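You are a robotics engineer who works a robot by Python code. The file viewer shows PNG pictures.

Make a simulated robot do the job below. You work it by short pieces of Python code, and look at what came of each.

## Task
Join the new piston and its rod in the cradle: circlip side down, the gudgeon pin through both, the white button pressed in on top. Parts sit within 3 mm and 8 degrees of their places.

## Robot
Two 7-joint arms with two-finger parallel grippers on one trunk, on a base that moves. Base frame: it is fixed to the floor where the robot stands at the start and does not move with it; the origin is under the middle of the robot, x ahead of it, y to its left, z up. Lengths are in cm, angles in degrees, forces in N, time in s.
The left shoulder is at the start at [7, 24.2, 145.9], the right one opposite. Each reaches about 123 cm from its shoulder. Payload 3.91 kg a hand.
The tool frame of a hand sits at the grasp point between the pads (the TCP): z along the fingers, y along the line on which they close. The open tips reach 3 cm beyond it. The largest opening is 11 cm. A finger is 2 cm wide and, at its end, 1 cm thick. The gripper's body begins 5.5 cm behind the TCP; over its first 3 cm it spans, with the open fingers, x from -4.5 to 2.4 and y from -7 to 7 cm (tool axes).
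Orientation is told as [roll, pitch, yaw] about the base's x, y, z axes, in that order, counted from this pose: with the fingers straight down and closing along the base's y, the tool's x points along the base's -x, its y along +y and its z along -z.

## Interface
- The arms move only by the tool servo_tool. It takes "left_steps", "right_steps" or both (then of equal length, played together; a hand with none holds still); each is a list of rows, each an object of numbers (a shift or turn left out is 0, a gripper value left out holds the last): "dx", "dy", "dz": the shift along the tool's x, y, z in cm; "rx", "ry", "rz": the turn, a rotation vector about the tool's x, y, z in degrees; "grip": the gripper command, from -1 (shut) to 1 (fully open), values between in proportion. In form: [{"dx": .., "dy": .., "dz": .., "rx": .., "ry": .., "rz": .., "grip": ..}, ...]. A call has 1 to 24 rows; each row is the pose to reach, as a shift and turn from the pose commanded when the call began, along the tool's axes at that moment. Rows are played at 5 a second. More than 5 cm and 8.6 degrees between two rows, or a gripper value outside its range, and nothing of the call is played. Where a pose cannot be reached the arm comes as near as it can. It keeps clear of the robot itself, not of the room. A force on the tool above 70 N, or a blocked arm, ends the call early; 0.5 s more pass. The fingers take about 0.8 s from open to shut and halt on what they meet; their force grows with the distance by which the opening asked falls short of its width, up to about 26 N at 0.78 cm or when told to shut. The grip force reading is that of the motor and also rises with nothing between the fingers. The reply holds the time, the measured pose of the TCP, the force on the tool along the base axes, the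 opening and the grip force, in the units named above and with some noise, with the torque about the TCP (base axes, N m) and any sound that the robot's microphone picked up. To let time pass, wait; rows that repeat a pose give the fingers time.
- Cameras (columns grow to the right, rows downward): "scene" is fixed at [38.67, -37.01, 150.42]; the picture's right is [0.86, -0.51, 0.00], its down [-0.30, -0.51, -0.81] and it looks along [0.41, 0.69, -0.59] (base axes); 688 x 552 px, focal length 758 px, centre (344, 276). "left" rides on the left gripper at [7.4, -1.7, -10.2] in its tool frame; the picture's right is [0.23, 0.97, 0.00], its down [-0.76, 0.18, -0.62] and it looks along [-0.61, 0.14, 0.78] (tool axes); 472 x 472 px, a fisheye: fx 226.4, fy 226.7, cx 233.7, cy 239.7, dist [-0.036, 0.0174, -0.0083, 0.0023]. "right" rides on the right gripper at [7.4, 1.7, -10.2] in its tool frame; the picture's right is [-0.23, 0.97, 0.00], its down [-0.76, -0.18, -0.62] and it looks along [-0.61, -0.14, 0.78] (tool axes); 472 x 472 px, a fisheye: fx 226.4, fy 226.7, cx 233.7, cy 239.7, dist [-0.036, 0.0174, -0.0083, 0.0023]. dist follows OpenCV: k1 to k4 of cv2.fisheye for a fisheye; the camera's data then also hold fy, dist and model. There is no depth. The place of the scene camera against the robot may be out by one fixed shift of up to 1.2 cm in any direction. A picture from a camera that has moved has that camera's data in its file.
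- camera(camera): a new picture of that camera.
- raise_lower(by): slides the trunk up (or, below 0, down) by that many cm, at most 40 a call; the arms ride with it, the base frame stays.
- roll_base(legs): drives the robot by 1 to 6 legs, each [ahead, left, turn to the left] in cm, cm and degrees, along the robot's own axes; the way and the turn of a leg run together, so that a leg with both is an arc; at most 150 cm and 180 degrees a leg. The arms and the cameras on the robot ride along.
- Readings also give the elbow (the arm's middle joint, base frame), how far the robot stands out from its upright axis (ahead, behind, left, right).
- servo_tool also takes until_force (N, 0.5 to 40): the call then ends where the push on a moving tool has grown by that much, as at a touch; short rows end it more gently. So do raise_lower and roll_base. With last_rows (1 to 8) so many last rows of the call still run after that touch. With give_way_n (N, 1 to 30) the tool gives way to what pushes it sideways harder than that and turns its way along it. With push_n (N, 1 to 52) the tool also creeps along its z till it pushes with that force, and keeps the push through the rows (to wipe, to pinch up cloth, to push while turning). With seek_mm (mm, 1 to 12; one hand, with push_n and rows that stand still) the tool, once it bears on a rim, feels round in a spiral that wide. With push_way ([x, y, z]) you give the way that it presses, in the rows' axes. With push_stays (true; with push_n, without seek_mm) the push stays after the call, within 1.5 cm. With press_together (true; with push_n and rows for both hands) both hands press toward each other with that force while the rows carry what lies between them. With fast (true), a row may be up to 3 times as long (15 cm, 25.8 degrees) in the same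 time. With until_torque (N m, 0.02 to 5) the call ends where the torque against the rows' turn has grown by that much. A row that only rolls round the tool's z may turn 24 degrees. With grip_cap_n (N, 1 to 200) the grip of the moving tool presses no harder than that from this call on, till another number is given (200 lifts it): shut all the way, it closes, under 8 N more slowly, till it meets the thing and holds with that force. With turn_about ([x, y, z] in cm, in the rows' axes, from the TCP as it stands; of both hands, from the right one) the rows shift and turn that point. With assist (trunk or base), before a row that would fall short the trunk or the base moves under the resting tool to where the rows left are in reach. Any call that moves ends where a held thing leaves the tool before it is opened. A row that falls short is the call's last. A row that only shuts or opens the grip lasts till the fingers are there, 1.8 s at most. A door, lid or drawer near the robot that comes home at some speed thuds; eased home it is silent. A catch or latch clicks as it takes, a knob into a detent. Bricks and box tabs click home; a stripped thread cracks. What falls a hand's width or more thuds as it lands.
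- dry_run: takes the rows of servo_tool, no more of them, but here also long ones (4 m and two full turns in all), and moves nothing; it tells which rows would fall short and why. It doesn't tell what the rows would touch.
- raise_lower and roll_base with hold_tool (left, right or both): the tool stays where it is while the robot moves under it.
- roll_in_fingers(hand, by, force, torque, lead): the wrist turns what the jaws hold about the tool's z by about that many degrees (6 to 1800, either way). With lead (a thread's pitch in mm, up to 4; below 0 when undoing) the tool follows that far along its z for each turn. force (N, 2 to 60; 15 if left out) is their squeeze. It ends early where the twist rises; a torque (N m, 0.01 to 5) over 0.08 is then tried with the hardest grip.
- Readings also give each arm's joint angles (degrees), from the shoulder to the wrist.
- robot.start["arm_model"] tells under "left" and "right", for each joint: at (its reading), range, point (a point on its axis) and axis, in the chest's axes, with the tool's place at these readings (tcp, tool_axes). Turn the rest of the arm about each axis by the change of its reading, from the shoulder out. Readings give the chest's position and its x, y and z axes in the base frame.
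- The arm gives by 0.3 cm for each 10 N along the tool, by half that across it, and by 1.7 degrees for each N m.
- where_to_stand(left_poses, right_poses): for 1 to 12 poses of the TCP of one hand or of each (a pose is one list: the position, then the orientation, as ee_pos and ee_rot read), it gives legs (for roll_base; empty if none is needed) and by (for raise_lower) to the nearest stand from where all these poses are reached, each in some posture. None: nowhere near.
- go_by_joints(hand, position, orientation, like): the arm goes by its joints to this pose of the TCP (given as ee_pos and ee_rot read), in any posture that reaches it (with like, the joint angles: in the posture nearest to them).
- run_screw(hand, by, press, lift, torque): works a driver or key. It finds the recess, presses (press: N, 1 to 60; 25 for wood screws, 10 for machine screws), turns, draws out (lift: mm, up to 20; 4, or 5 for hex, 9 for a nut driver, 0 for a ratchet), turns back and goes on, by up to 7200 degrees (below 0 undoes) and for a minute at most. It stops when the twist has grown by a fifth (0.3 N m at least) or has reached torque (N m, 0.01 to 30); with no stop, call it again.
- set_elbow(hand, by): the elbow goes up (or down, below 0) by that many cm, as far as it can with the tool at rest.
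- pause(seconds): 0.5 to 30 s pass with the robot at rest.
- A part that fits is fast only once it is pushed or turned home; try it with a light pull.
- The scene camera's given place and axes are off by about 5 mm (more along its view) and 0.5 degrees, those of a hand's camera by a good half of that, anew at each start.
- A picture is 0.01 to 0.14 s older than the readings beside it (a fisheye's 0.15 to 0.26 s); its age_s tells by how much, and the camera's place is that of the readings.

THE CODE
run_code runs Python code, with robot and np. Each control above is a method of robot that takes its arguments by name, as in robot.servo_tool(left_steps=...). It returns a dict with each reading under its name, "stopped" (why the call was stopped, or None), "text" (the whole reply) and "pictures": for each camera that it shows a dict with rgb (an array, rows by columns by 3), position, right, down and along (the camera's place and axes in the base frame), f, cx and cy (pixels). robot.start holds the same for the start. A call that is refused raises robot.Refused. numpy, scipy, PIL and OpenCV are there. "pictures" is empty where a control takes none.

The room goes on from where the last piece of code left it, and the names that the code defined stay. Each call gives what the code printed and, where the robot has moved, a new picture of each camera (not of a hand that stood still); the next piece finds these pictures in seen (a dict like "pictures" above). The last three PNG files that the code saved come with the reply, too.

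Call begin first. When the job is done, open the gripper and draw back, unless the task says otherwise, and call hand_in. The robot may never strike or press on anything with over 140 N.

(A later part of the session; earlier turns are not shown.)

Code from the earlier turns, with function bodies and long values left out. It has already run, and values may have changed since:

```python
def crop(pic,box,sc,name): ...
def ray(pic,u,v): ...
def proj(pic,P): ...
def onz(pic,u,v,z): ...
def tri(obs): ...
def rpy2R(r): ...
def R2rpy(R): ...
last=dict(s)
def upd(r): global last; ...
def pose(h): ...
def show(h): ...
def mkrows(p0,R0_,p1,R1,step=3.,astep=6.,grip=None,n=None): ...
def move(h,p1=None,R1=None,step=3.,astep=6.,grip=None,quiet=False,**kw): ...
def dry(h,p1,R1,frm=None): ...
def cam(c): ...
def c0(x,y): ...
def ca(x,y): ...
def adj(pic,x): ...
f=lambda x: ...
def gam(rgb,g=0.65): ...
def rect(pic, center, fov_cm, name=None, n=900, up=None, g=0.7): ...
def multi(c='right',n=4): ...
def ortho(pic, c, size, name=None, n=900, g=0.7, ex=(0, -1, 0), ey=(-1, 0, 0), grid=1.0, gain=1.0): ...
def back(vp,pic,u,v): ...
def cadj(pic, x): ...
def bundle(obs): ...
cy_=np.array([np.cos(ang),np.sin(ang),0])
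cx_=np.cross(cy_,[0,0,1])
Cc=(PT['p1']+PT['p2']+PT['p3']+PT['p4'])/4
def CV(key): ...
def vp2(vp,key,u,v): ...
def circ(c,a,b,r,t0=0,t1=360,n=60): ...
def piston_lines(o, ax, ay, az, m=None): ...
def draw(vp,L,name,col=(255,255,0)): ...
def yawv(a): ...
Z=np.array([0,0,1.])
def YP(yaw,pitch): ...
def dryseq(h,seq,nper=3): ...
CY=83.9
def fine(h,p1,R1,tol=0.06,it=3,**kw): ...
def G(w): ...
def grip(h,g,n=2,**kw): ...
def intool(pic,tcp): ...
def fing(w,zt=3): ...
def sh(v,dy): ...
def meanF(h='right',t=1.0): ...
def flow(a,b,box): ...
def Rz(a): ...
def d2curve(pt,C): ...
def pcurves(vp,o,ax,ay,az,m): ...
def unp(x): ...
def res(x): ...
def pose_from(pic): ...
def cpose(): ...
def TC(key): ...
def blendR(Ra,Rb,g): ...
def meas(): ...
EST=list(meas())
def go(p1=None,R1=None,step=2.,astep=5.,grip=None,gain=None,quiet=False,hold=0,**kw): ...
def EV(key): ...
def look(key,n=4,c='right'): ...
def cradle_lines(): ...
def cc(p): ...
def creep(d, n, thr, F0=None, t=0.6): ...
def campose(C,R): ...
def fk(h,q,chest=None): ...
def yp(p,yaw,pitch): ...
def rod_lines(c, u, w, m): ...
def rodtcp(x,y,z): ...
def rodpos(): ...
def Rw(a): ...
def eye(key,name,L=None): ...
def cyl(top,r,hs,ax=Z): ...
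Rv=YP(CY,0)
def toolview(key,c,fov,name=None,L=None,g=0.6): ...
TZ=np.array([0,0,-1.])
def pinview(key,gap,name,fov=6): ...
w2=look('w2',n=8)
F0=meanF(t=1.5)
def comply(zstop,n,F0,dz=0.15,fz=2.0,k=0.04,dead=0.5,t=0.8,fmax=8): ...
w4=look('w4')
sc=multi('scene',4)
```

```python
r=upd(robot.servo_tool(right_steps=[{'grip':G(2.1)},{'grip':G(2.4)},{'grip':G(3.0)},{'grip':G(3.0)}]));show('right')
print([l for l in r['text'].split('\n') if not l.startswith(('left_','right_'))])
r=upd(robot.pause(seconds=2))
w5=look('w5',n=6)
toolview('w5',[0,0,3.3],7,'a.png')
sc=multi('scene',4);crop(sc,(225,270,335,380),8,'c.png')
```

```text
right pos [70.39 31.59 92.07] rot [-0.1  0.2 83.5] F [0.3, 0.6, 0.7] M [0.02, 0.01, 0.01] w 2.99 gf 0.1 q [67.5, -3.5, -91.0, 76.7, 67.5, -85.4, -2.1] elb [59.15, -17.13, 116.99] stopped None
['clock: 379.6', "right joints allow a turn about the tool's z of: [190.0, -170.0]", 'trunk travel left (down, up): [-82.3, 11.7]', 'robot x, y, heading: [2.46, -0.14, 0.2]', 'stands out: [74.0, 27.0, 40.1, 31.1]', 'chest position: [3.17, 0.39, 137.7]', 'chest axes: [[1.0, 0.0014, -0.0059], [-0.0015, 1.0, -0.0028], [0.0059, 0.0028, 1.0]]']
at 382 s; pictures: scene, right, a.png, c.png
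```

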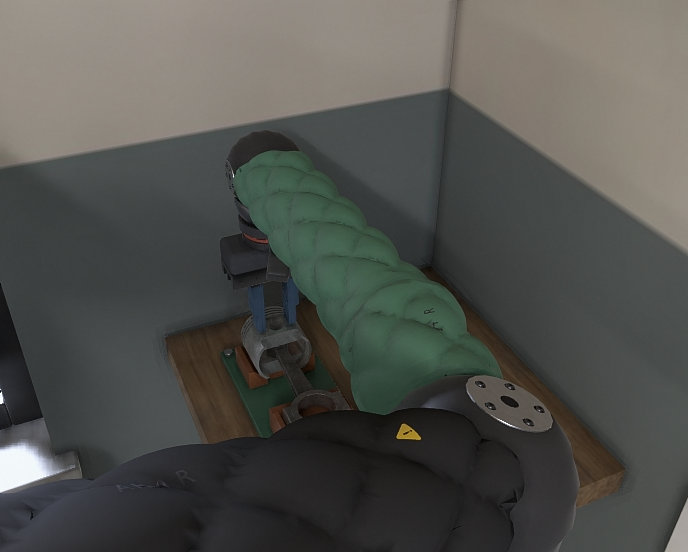

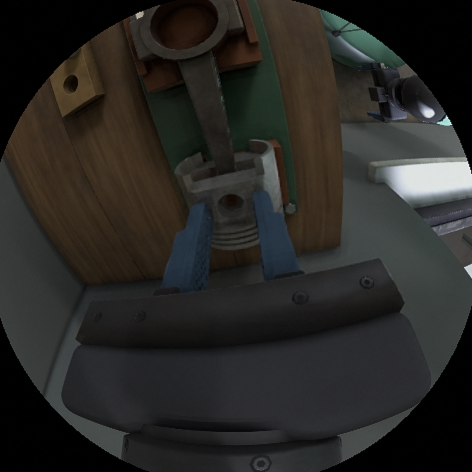

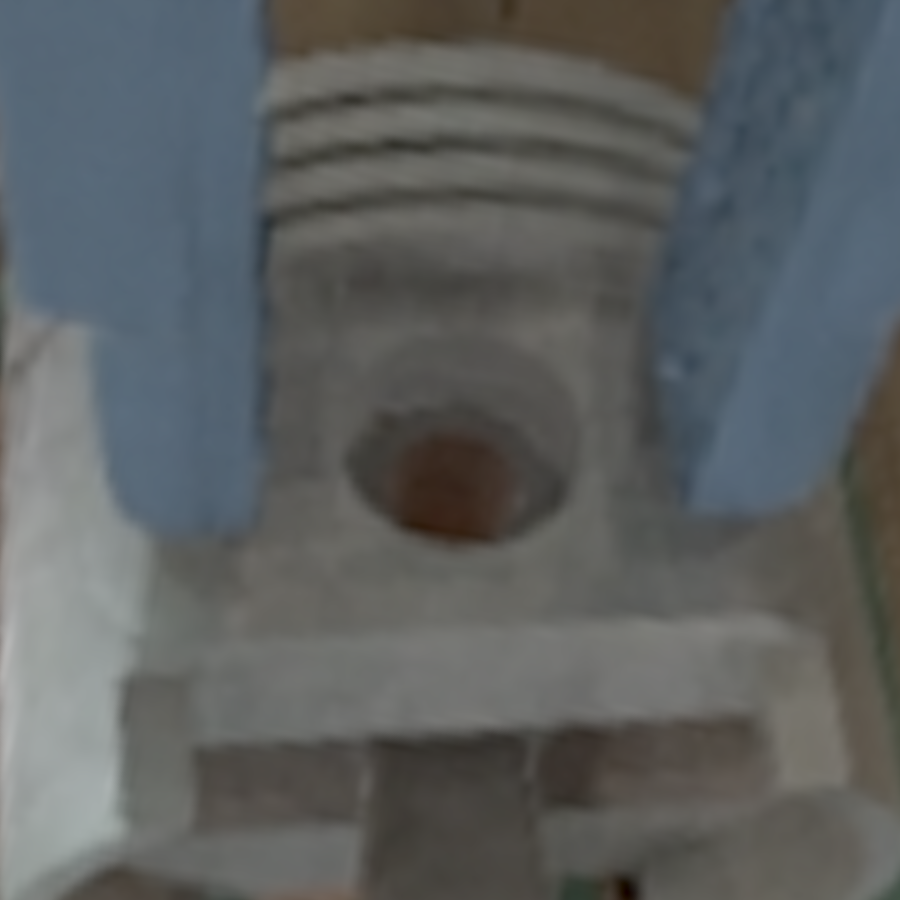

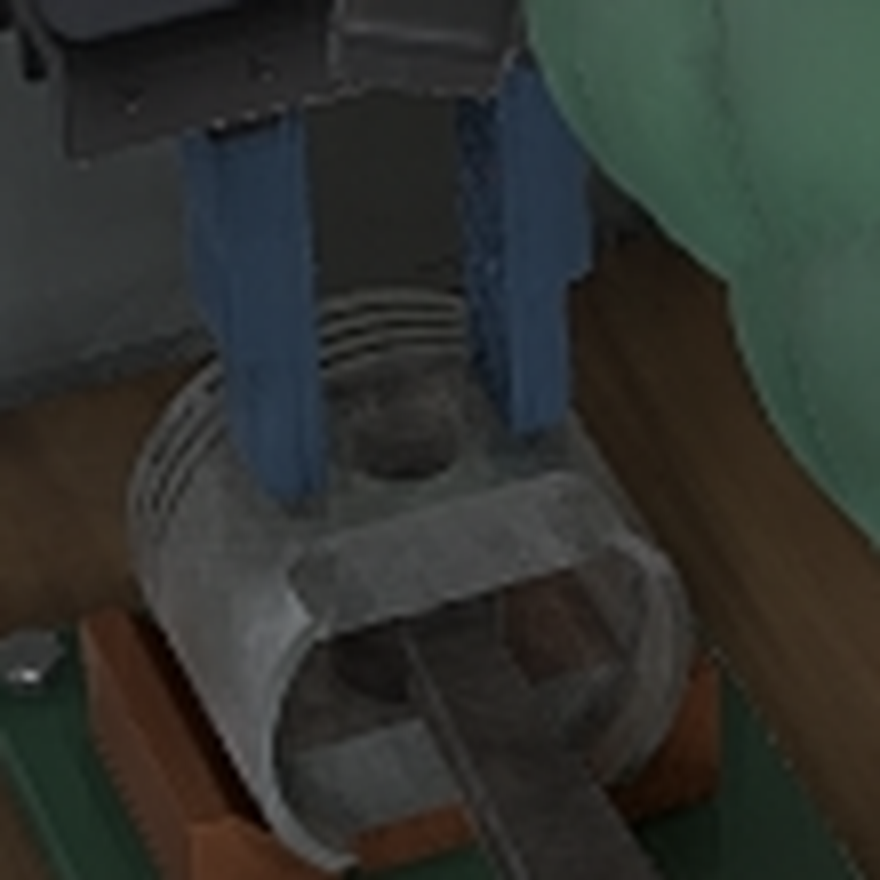

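```python
borexy=EST[0].copy();boreR=EST[1].copy()
toolview('w5',[0,0,3.3],4,'c.png',cyl([0,-0.04,3.25],0.97,[0],TZ)+cyl([0,-0.04,4.0],0.5,[0],TZ))
go(EST[0]+Z*4,step=1,quiet=True)
go([78,14,97],Rv,grip=G(6),quiet=True)
but_t=np.array([79.87,12.18,83.35])
Rs=YP(CY,-45)
go([80.8,11.5,86.2],Rs,step=1.5)
b1=look('b1',n=10);vb1=rect(b1,but_t-Z*0.6,4.5,'a.png',up=Z,g=0.9)
go(but_t+Z*4.2,Rv,step=1.0,grip=G(3.6))
b2=look('b2',n=6);vb2=rect(b2,but_t-Z*0.6,4.5,'b.png',up=Z,g=0.9)
```

```text
est [80.82 11.45 86.23] [ -0.17 -44.99  83.86] | right pos [80.73 11.41 86.23] rot [ -0.3 -45.   83.8] F [0.7, 0.5, 0.3] M [-0.02, 0.0, 0.0] w 5.96 gf 0.0 q [50.9, 23.2, -74.0, 84.6, 79.7, -46.2, -37.1] elb [49.57, -42.11, 106.35] stopped None
est [79.94 12.21 87.66] [ 0.11  0.08 83.86] | right pos [79.97 12.26 87.81] rot [ 0.2  0.2 83.8] F [0.0, 0.4, 0.3] M [0.01, -0.03, 0.01] w 3.58 gf 0.0 q [66.5, 12.8, -90.1, 80.0, 68.0, -81.0, -14.8] elb [58.37, -32.4, 116.62] stopped None
at 392 s; pictures: scene, right, c.png, a.png, b.png
```

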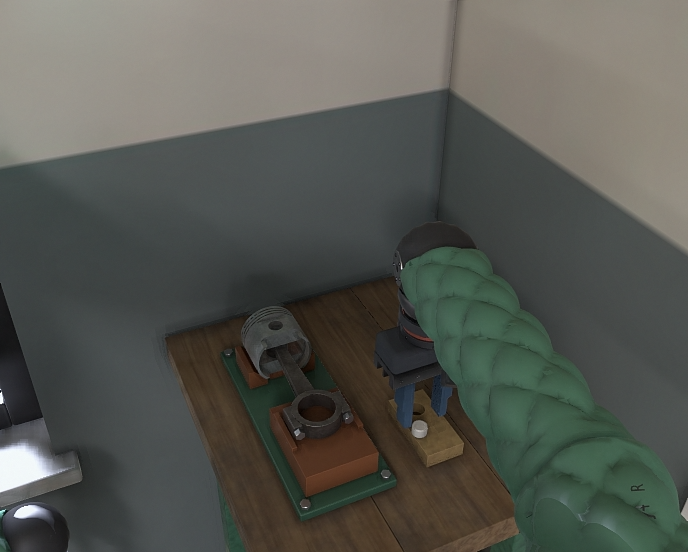

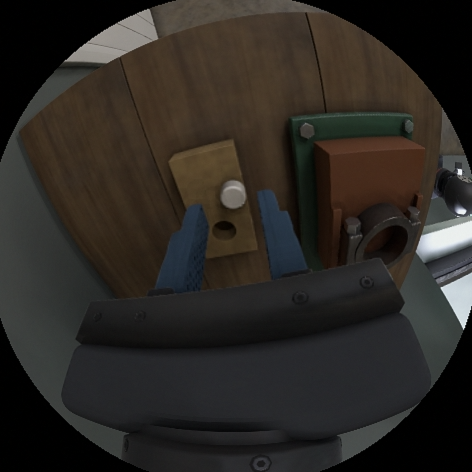

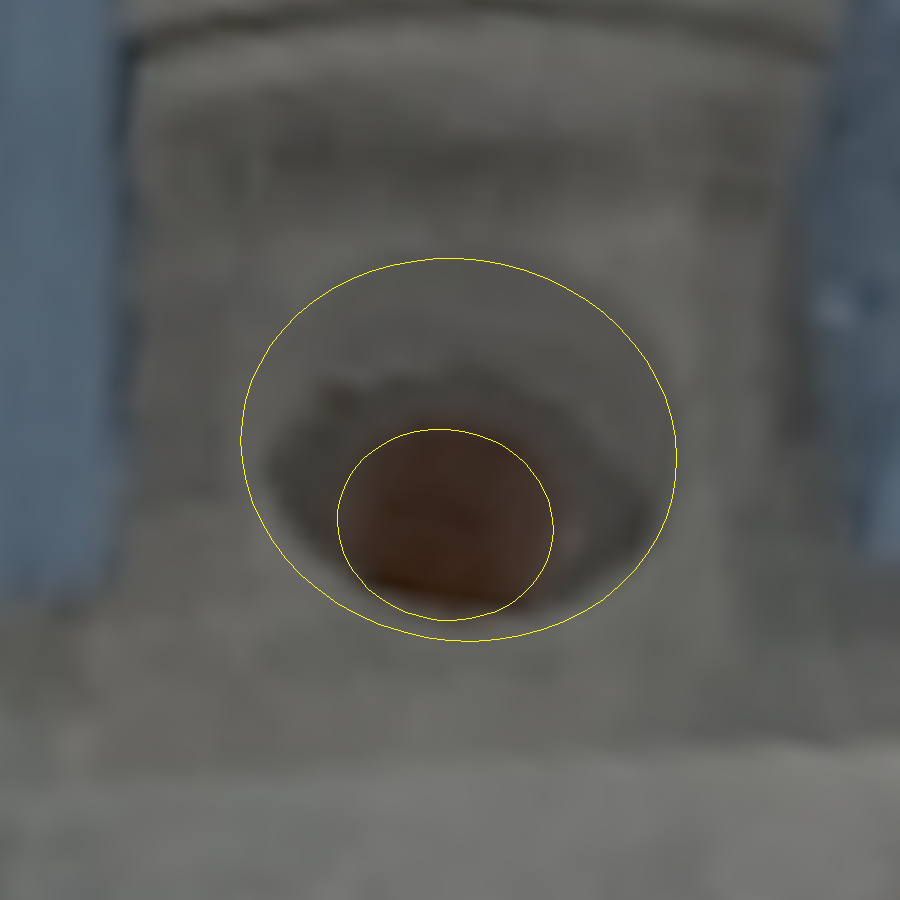

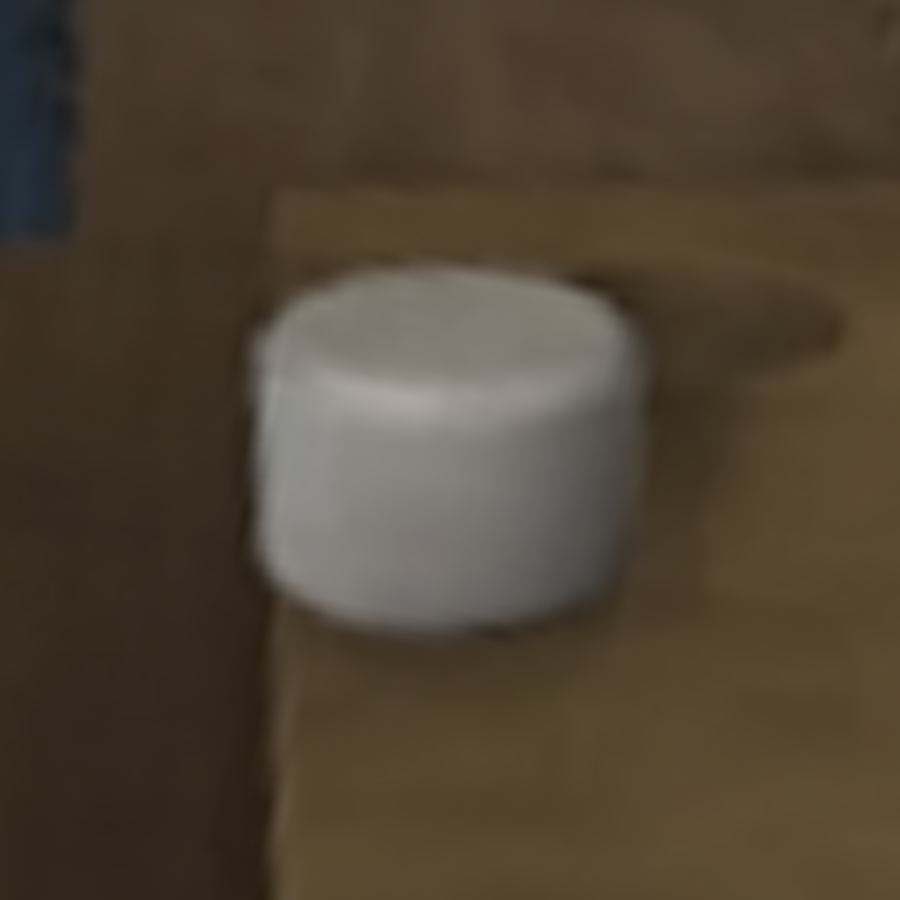

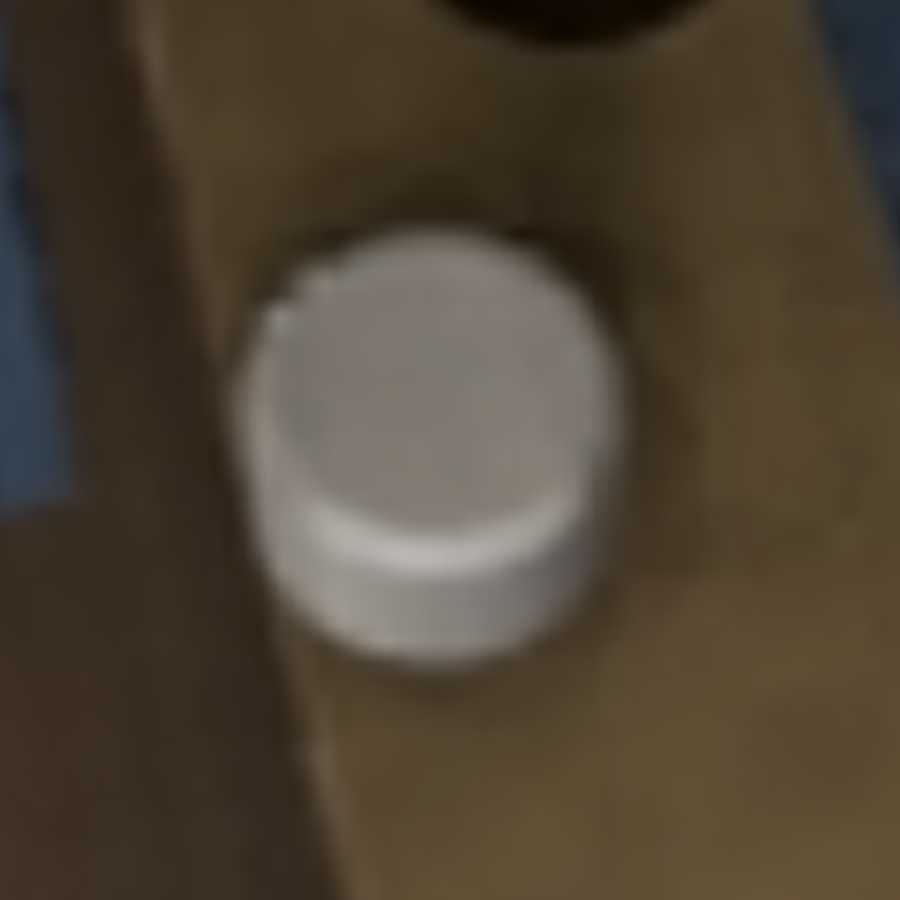

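```python
P,e=tri([(vb1,455,325),(vb2,437,385)]);print(P,e)
but_t=(P+but_t)/2
go(but_t+Z*2.35,Rv,step=0.5,grip=G(3.2))
b3=look('b3',n=6)
toolview('b3',[0,0,3],6,'a.png',cyl([0,-0.04,2.35],0.95,[0.12,1.2],TZ)+cyl([0,-0.04,2.35],0.8,[0],TZ))
sc=multi('scene',4);crop(sc,(380,370,480,470),9,'c.png')
```

```text
[79.86 12.22 83.39] [0.04, 0.04]
est [79.82 12.19 85.68] [ 0.09  0.04 83.89] | right pos [79.68 12.16 85.58] rot [ 0.3  0.2 83.8] F [-0.2, -0.4, 0.5] M [-0.01, 0.01, -0.01] w 3.15 gf 0.1 q [65.3, 12.4, -90.5, 78.6, 67.2, -79.9, -15.3] elb [58.14, -32.26, 115.19] stopped None
at 395 s; pictures: scene, right, a.png, c.png
```

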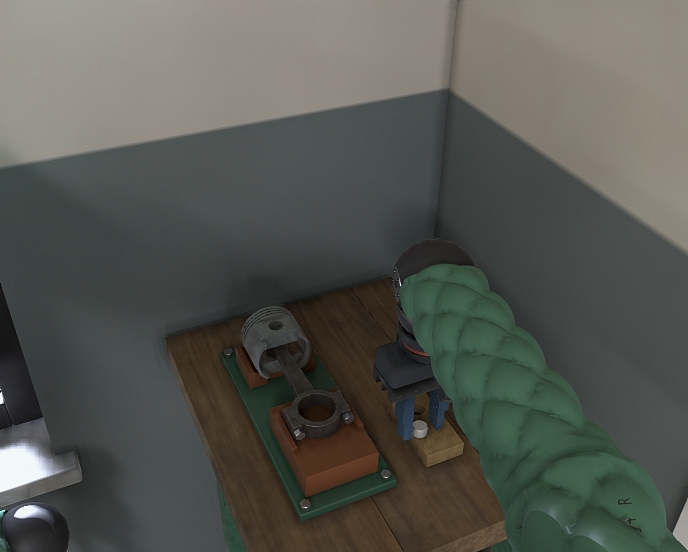

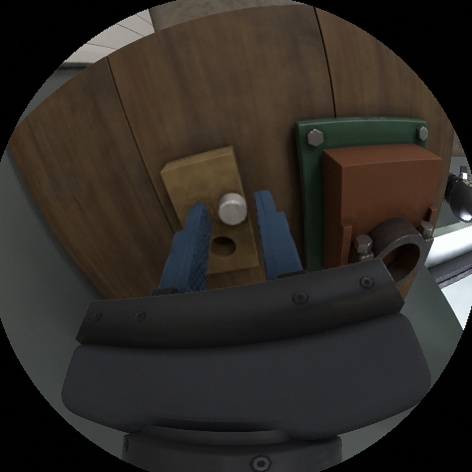

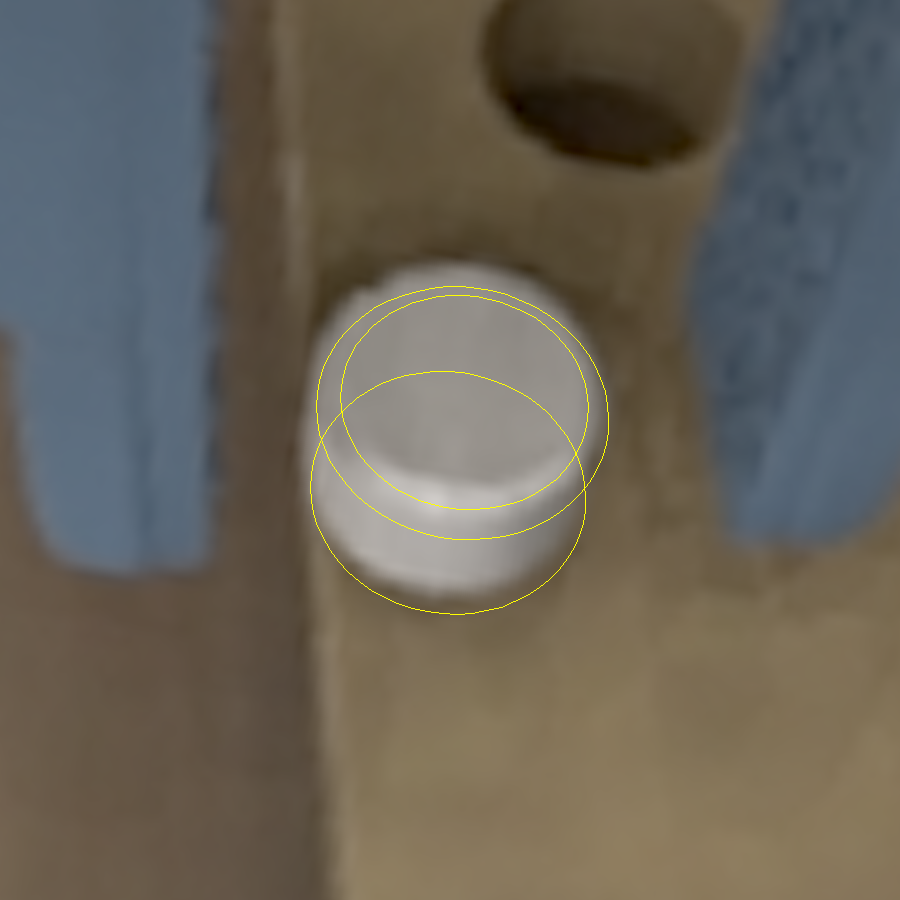

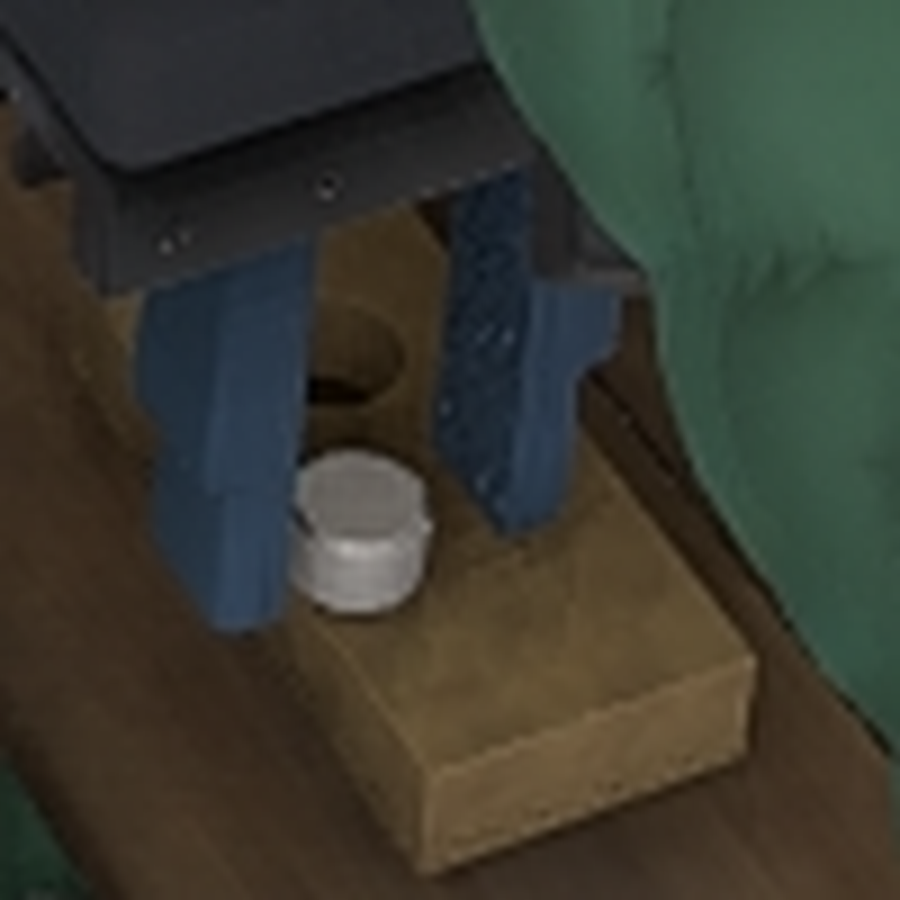

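```python
go(EST[0]+cy_*0.1+EST[1][:,1]*0.05,gain=0,quiet=True)
F0=meanF()
creep(-Z*0.1,10,1.2,F0)
Fz=last['right_mean force'][2]-F0[2];zt=EST[0][2]+Fz*0.033;print('touch',zt)
go([EST[0][0],EST[0][1],zt+0.58],gain=0)
b4=look('b4',n=6)
BL=cyl([0,-0.04,2.3],0.95,[0.12,1.16],TZ)+cyl([0,-0.04,2.3],0.8,[0],TZ)
toolview('b4',[0,0,3],6,'a.png',BL)
```

```text
0 cmd [ 11.26 -18.2    3.11] meas [ 11.25 -18.25   3.1 ] F [0.38 0.29 0.42] [-0.03, -0.01, 0.0] 3.15  []
1 cmd [ 11.26 -18.2    3.01] meas [ 11.25 -18.25   3.1 ] F [-0.19 -0.01 -0.06] [0.01, 0.02, -0.03] 3.15  []
2 cmd [ 11.26 -18.2    2.91] meas [ 11.26 -18.29   2.87] F [-0.2  -0.31  0.34] [0.03, 0.0, 0.08] 3.15  []
3 cmd [ 11.26 -18.2    2.81] meas [ 11.33 -18.23   2.88] F [0.34 0.09 0.1 ] [0.04, -0.02, 0.0] 3.15  []
4 cmd [ 11.26 -18.2    2.71] meas [ 11.1  -18.24   2.74] F [-0.57  0.14  0.35] [0.02, 0.04, -0.02] 3.15  []
5 cmd [ 11.26 -18.2    2.61] meas [ 11.32 -18.28   2.7 ] F [ 0.04 -0.01  0.18] [-0.02, 0.02, -0.03] 3.15  []
6 cmd [ 11.26 -18.2    2.51] meas [ 11.3  -18.17   2.54] F [-0.17 -0.14  0.03] [-0.03, -0.02, 0.02] 3.15  []
7 cmd [ 11.26 -18.2    2.41] meas [ 11.32 -18.17   2.54] F [-1.25 -0.05  1.89] [0.03, -0.02, -0.01] 3.15  []
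touch 84.94233343451624
est [79.79 12.3  85.52] [ 0.09  0.04 83.89] | right pos [79.78 12.22 85.51] rot [ 0.2  0.2 83.8] F [0.1, -0.7, 0.0] M [-0.04, -0.01, 0.02] w 3.19 gf 0.0 q [65.2, 12.4, -90.4, 78.6, 67.0, -79.9, -15.4] elb [58.0, -32.04, 115.4] stopped None
at 405 s; pictures: scene, a.png
```

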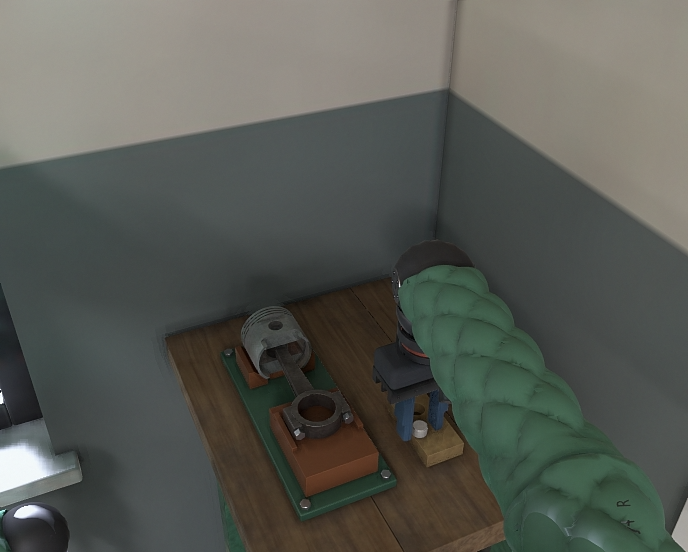

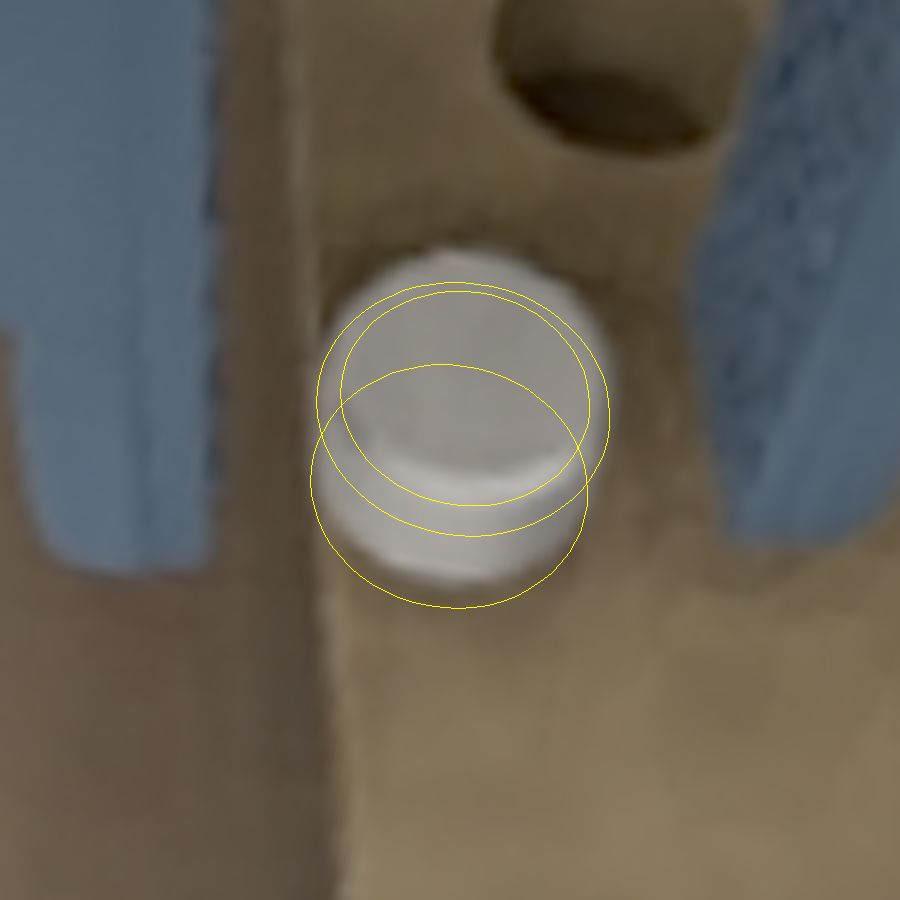

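```python
go(EST[0]+cy_*0.19,gain=0,quiet=True)
grip('right',G(2.4));grip('right',-1,3);print(meanF())
b5=look('b5',n=6)
BL=cyl([0,-0.04,2.22],0.95,[0.12,1.24],TZ)+cyl([0,-0.04,2.22],0.8,[0],TZ)
toolview('b5',[0,0,3],6,'a.png',BL)
for i in range(3):
    r=go(EST[0]+Z*0.4,step=0.2,gain=0,quiet=True);print(last['right_gripper_width'],r['stopped'])
    if r['stopped']:break
b6=look('b6',n=6);toolview('b6',[0,0,3],6,'b.png',BL)
sc=multi('scene',4);crop(sc,(380,370,480,470),9,'c.png')
```

```text
right pos [79.85 12.45 85.47] rot [ 0.2 -0.2 83.8] F [-0.1, 0.1, 0.4] M [0.0, -0.01, 0.01] w 2.39 gf 0.0 q [65.1, 12.2, -90.3, 78.5, 66.9, -79.7, -15.3] elb [58.3, -32.23, 115.26] stopped None
right pos [79.84 12.38 85.44] rot [ 0.3 -0.1 83.8] F [0.8, -0.1, 1.8] M [0.03, -0.01, 0.01] w 1.75 gf 26.3 q [65.1, 12.3, -90.3, 78.5, 66.9, -79.7, -15.4] elb [58.3, -32.23, 115.26] stopped None
[-0.38  0.41  1.43]
1.75 None
1.75 None
1.75 None
at 412 s; pictures: scene, right, a.png, b.png, c.png
```

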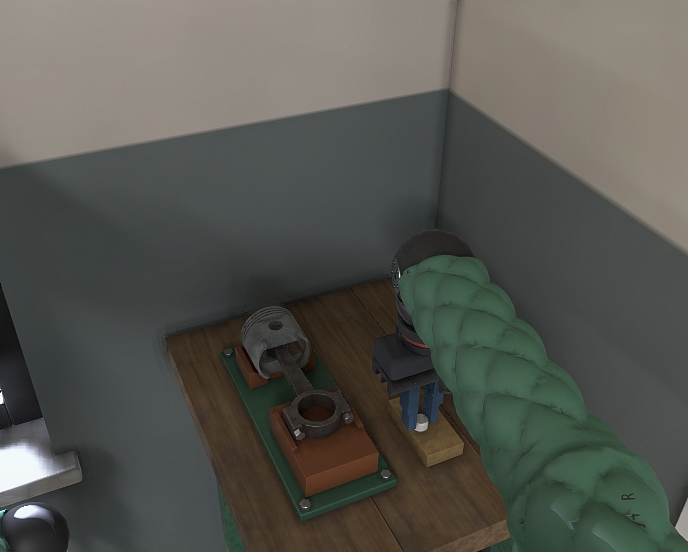

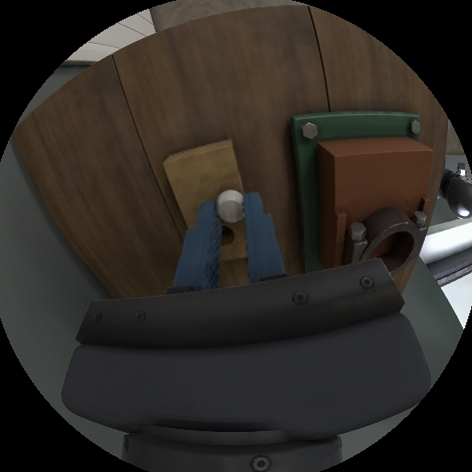

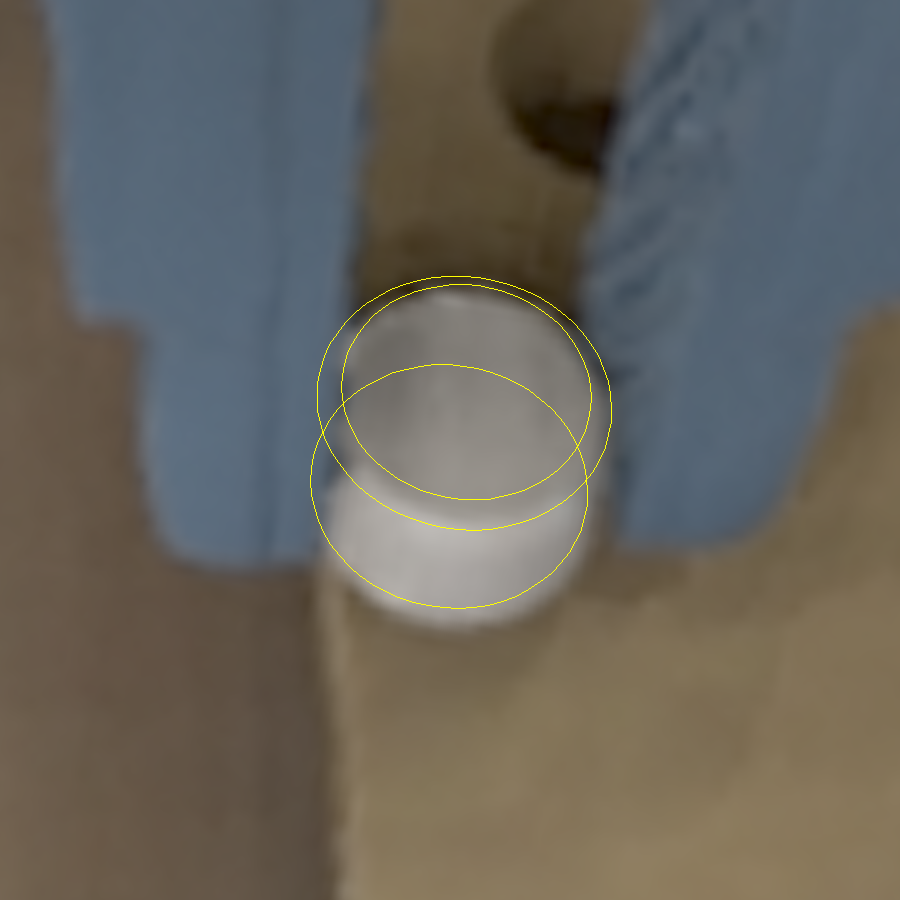

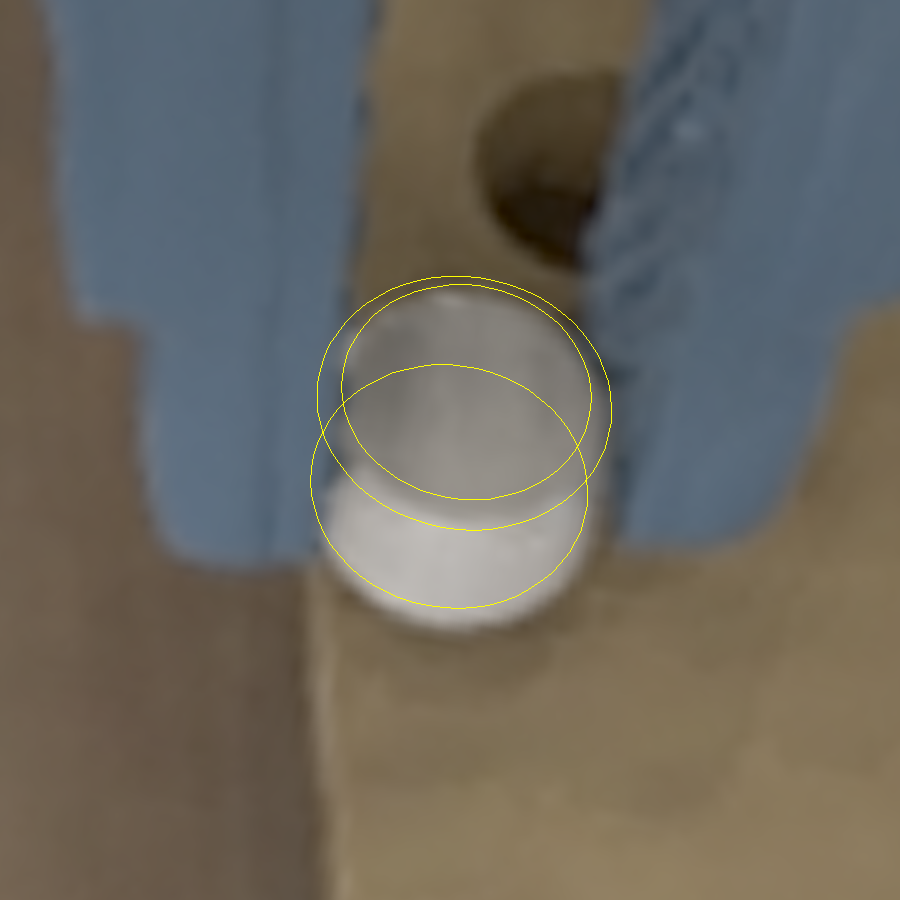

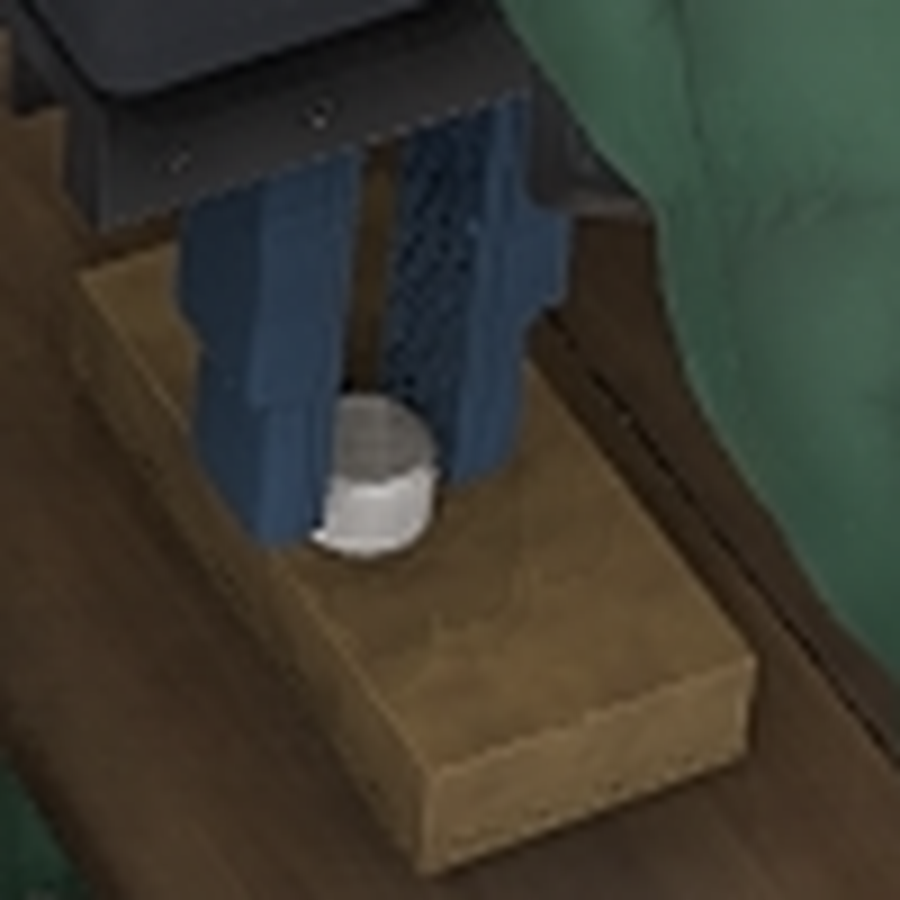

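```python
BH=np.array([0.15,-0.08,3.58])
go(EST[0]+Z*4,step=0.8,quiet=True)
go([76,20,94.5],Rv,step=1.2,quiet=True)
bt=Cc+cx_*0.02+cy_*0.10+Z*6.33
go(bt+Z*2.0-Rv@BH,Rv,step=1.2)
b7=look('b7',n=8)
def butview(key,gap,name,fov=6):
    L=cyl(BH,0.93,[-0.12,-1.24],TZ)+cyl(BH+[0,0,gap],0.97,[0],TZ)
    return toolview(key,BH,fov,name,L)
butview('b7',2.0,'a.png')
go(bt+Z*0.7-Rv@BH,Rv,step=0.5,gain=0.2)
b8=look('b8',n=8);butview('b8',0.7,'b.png')
sc=multi('scene',4);crop(sc,(225,270,335,380),8,'c.png')
```

```text
est [70.43 31.91 94.43] [-0.15  0.06 83.86] | right pos [70.31 31.98 94.5 ] rot [-0.2  0.1 83.9] F [-0.5, -0.1, -0.5] M [-0.04, 0.01, 0.03] w 1.75 gf 26.3 q [68.2, -3.5, -89.7, 78.0, 67.9, -87.1, -1.7] elb [59.1, -17.58, 117.95] stopped None
est [70.47 31.83 93.07] [-0.04  0.03 83.9 ] | right pos [70.31 31.71 93.12] rot [-0.2  0.1 83.9] F [-0.3, 0.7, -0.1] M [0.0, 0.03, 0.0] w 1.75 gf 26.1 q [67.5, -3.5, -90.1, 77.3, 67.2, -86.3, -2.2] elb [59.04, -17.39, 116.9] stopped None
at 420 s; pictures: scene, right, a.png, b.png, c.png
```

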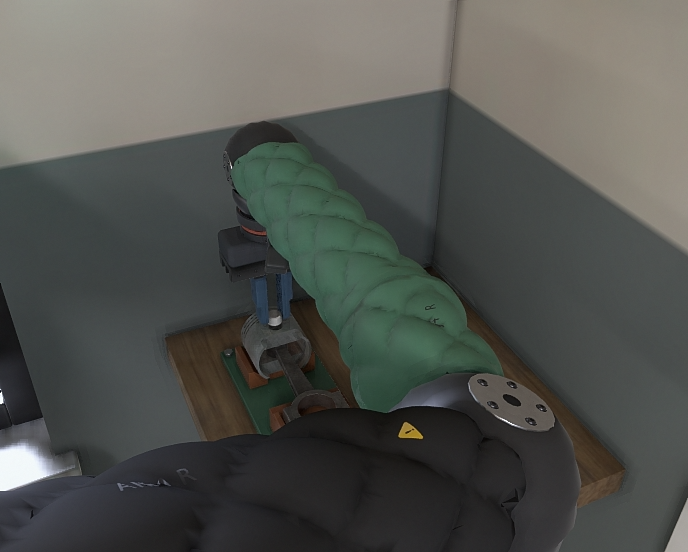

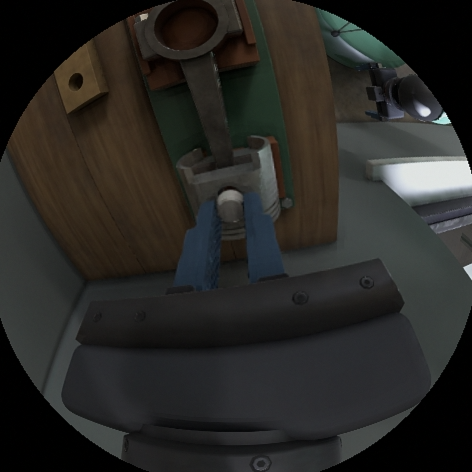

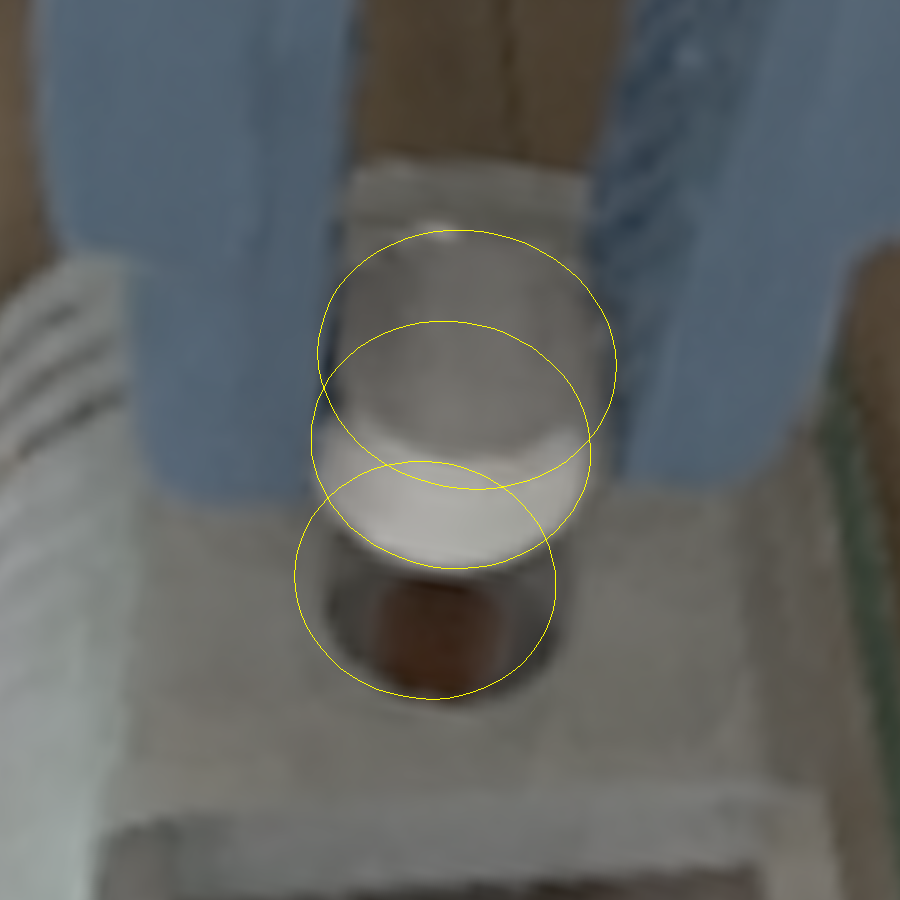

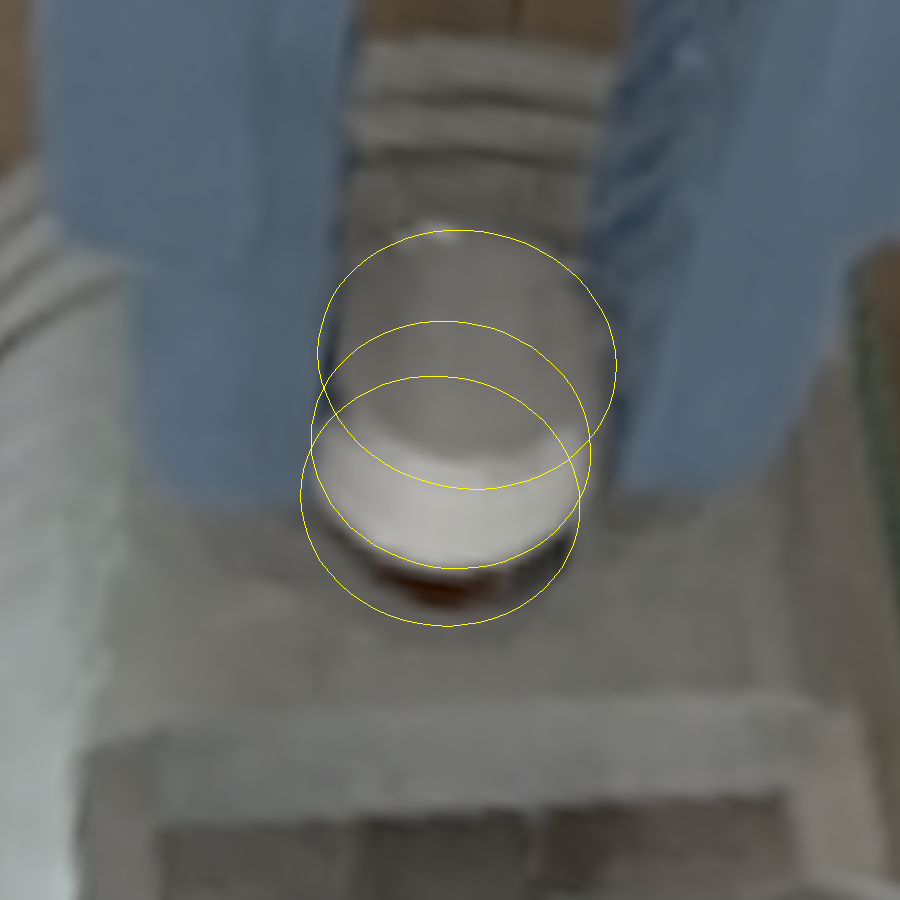

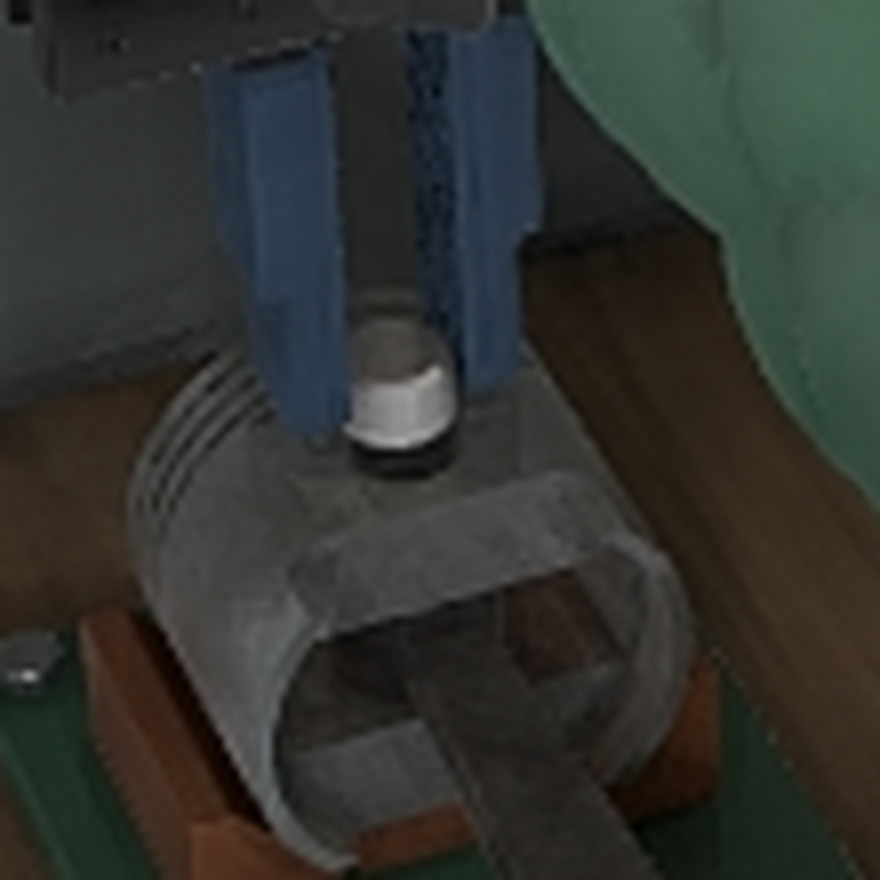

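```python
go(EST[0]+cy_*0.04+cx_*0.03-Z*0.3,gain=0,quiet=True)
F0=meanF(t=1.5);print(F0)
print(comply(9.45,14,F0,dz=0.1,k=0.025,fmax=7))
b9=look('b9',n=6);butview('b9',-0.3,'b.png');print(flow(b6,b9,(218,190,244,222)))
sc=multi('scene',4);crop(sc,(225,270,335,380),8,'c.png')
```

```text
[ 0.04 -0.08  0.35]
0 cmd [-0.05  0.27 10.3 ] meas [ 0.02  0.25 10.34] F [ 0.02  0.1  -0.49] [0.01, 0.0, 0.0] 1.75
1 cmd [-0.05  0.27 10.2 ] meas [-0.02  0.39 10.22] F [ 0.06  0.09 -0.44] [0.01, 0.02, 0.01] 1.75
2 cmd [-0.05  0.27 10.1 ] meas [-0.07  0.38  9.95] F [ 0.09  0.1  -0.11] [-0.04, 0.01, -0.01] 1.75
3 cmd [-0.05  0.27 10.  ] meas [-0.06  0.23 10.  ] F [ 0.98 -0.6  -0.3 ] [-0.02, -0.08, 0.05] 1.75
4 cmd [-0.03  0.25  9.9 ] meas [-0.11  0.21  9.96] F [1.23 0.5  0.51] [0.01, -0.06, -0.01] 1.75
5 cmd [0.   0.26 9.8 ] meas [0.16 0.36 9.82] F [-0.09 -0.35  0.44] [-0.05, -0.02, 0.04] 1.69
6 cmd [0.   0.26 9.7 ] meas [0.01 0.38 9.79] F [ 1.05 -1.    1.91] [-0.07, -0.04, 0.02] 1.69
7 cmd [0.03 0.24 9.6 ] meas [-0.08  0.23  9.69] F [-0.66 -1.51  2.99] [-0.06, 0.01, 0.0] 1.69
8 cmd [0.01 0.2  9.6 ] meas [-0.09  0.19  9.66] F [0.43 0.21 3.45] [0.02, -0.04, 0.01] 1.69
9 cmd [0.01 0.2  9.55] meas [-0.09  0.19  9.66] F [0.67 0.23 3.36] [-0.01, -0.02, 0.01] 1.69
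10 cmd [0.03 0.21 9.55] meas [-0.09  0.19  9.66] F [0.15 0.52 3.2 ] [-0.01, -0.02, 0.01] 1.69
11 cmd [0.03 0.22 9.55] meas [-0.09  0.19  9.66] F [0.41 0.49 3.51] [-0.01, -0.01, -0.01] 1.69
12 cmd [0.04 0.23 9.55] meas [-0.07  0.21  9.65] F [-0.98 -1.05  4.39] [-0.04, 0.06, 0.02] 1.71
13 cmd [0.02 0.21 9.55] meas [-0.08  0.19  9.65] F [0.24 0.56 3.88] [-0.05, -0.02, -0.03] 1.71
n
(array([-0.78,  0.83], dtype=float32), 0.969)
at 440 s; pictures: scene, right, b.png, c.png
```

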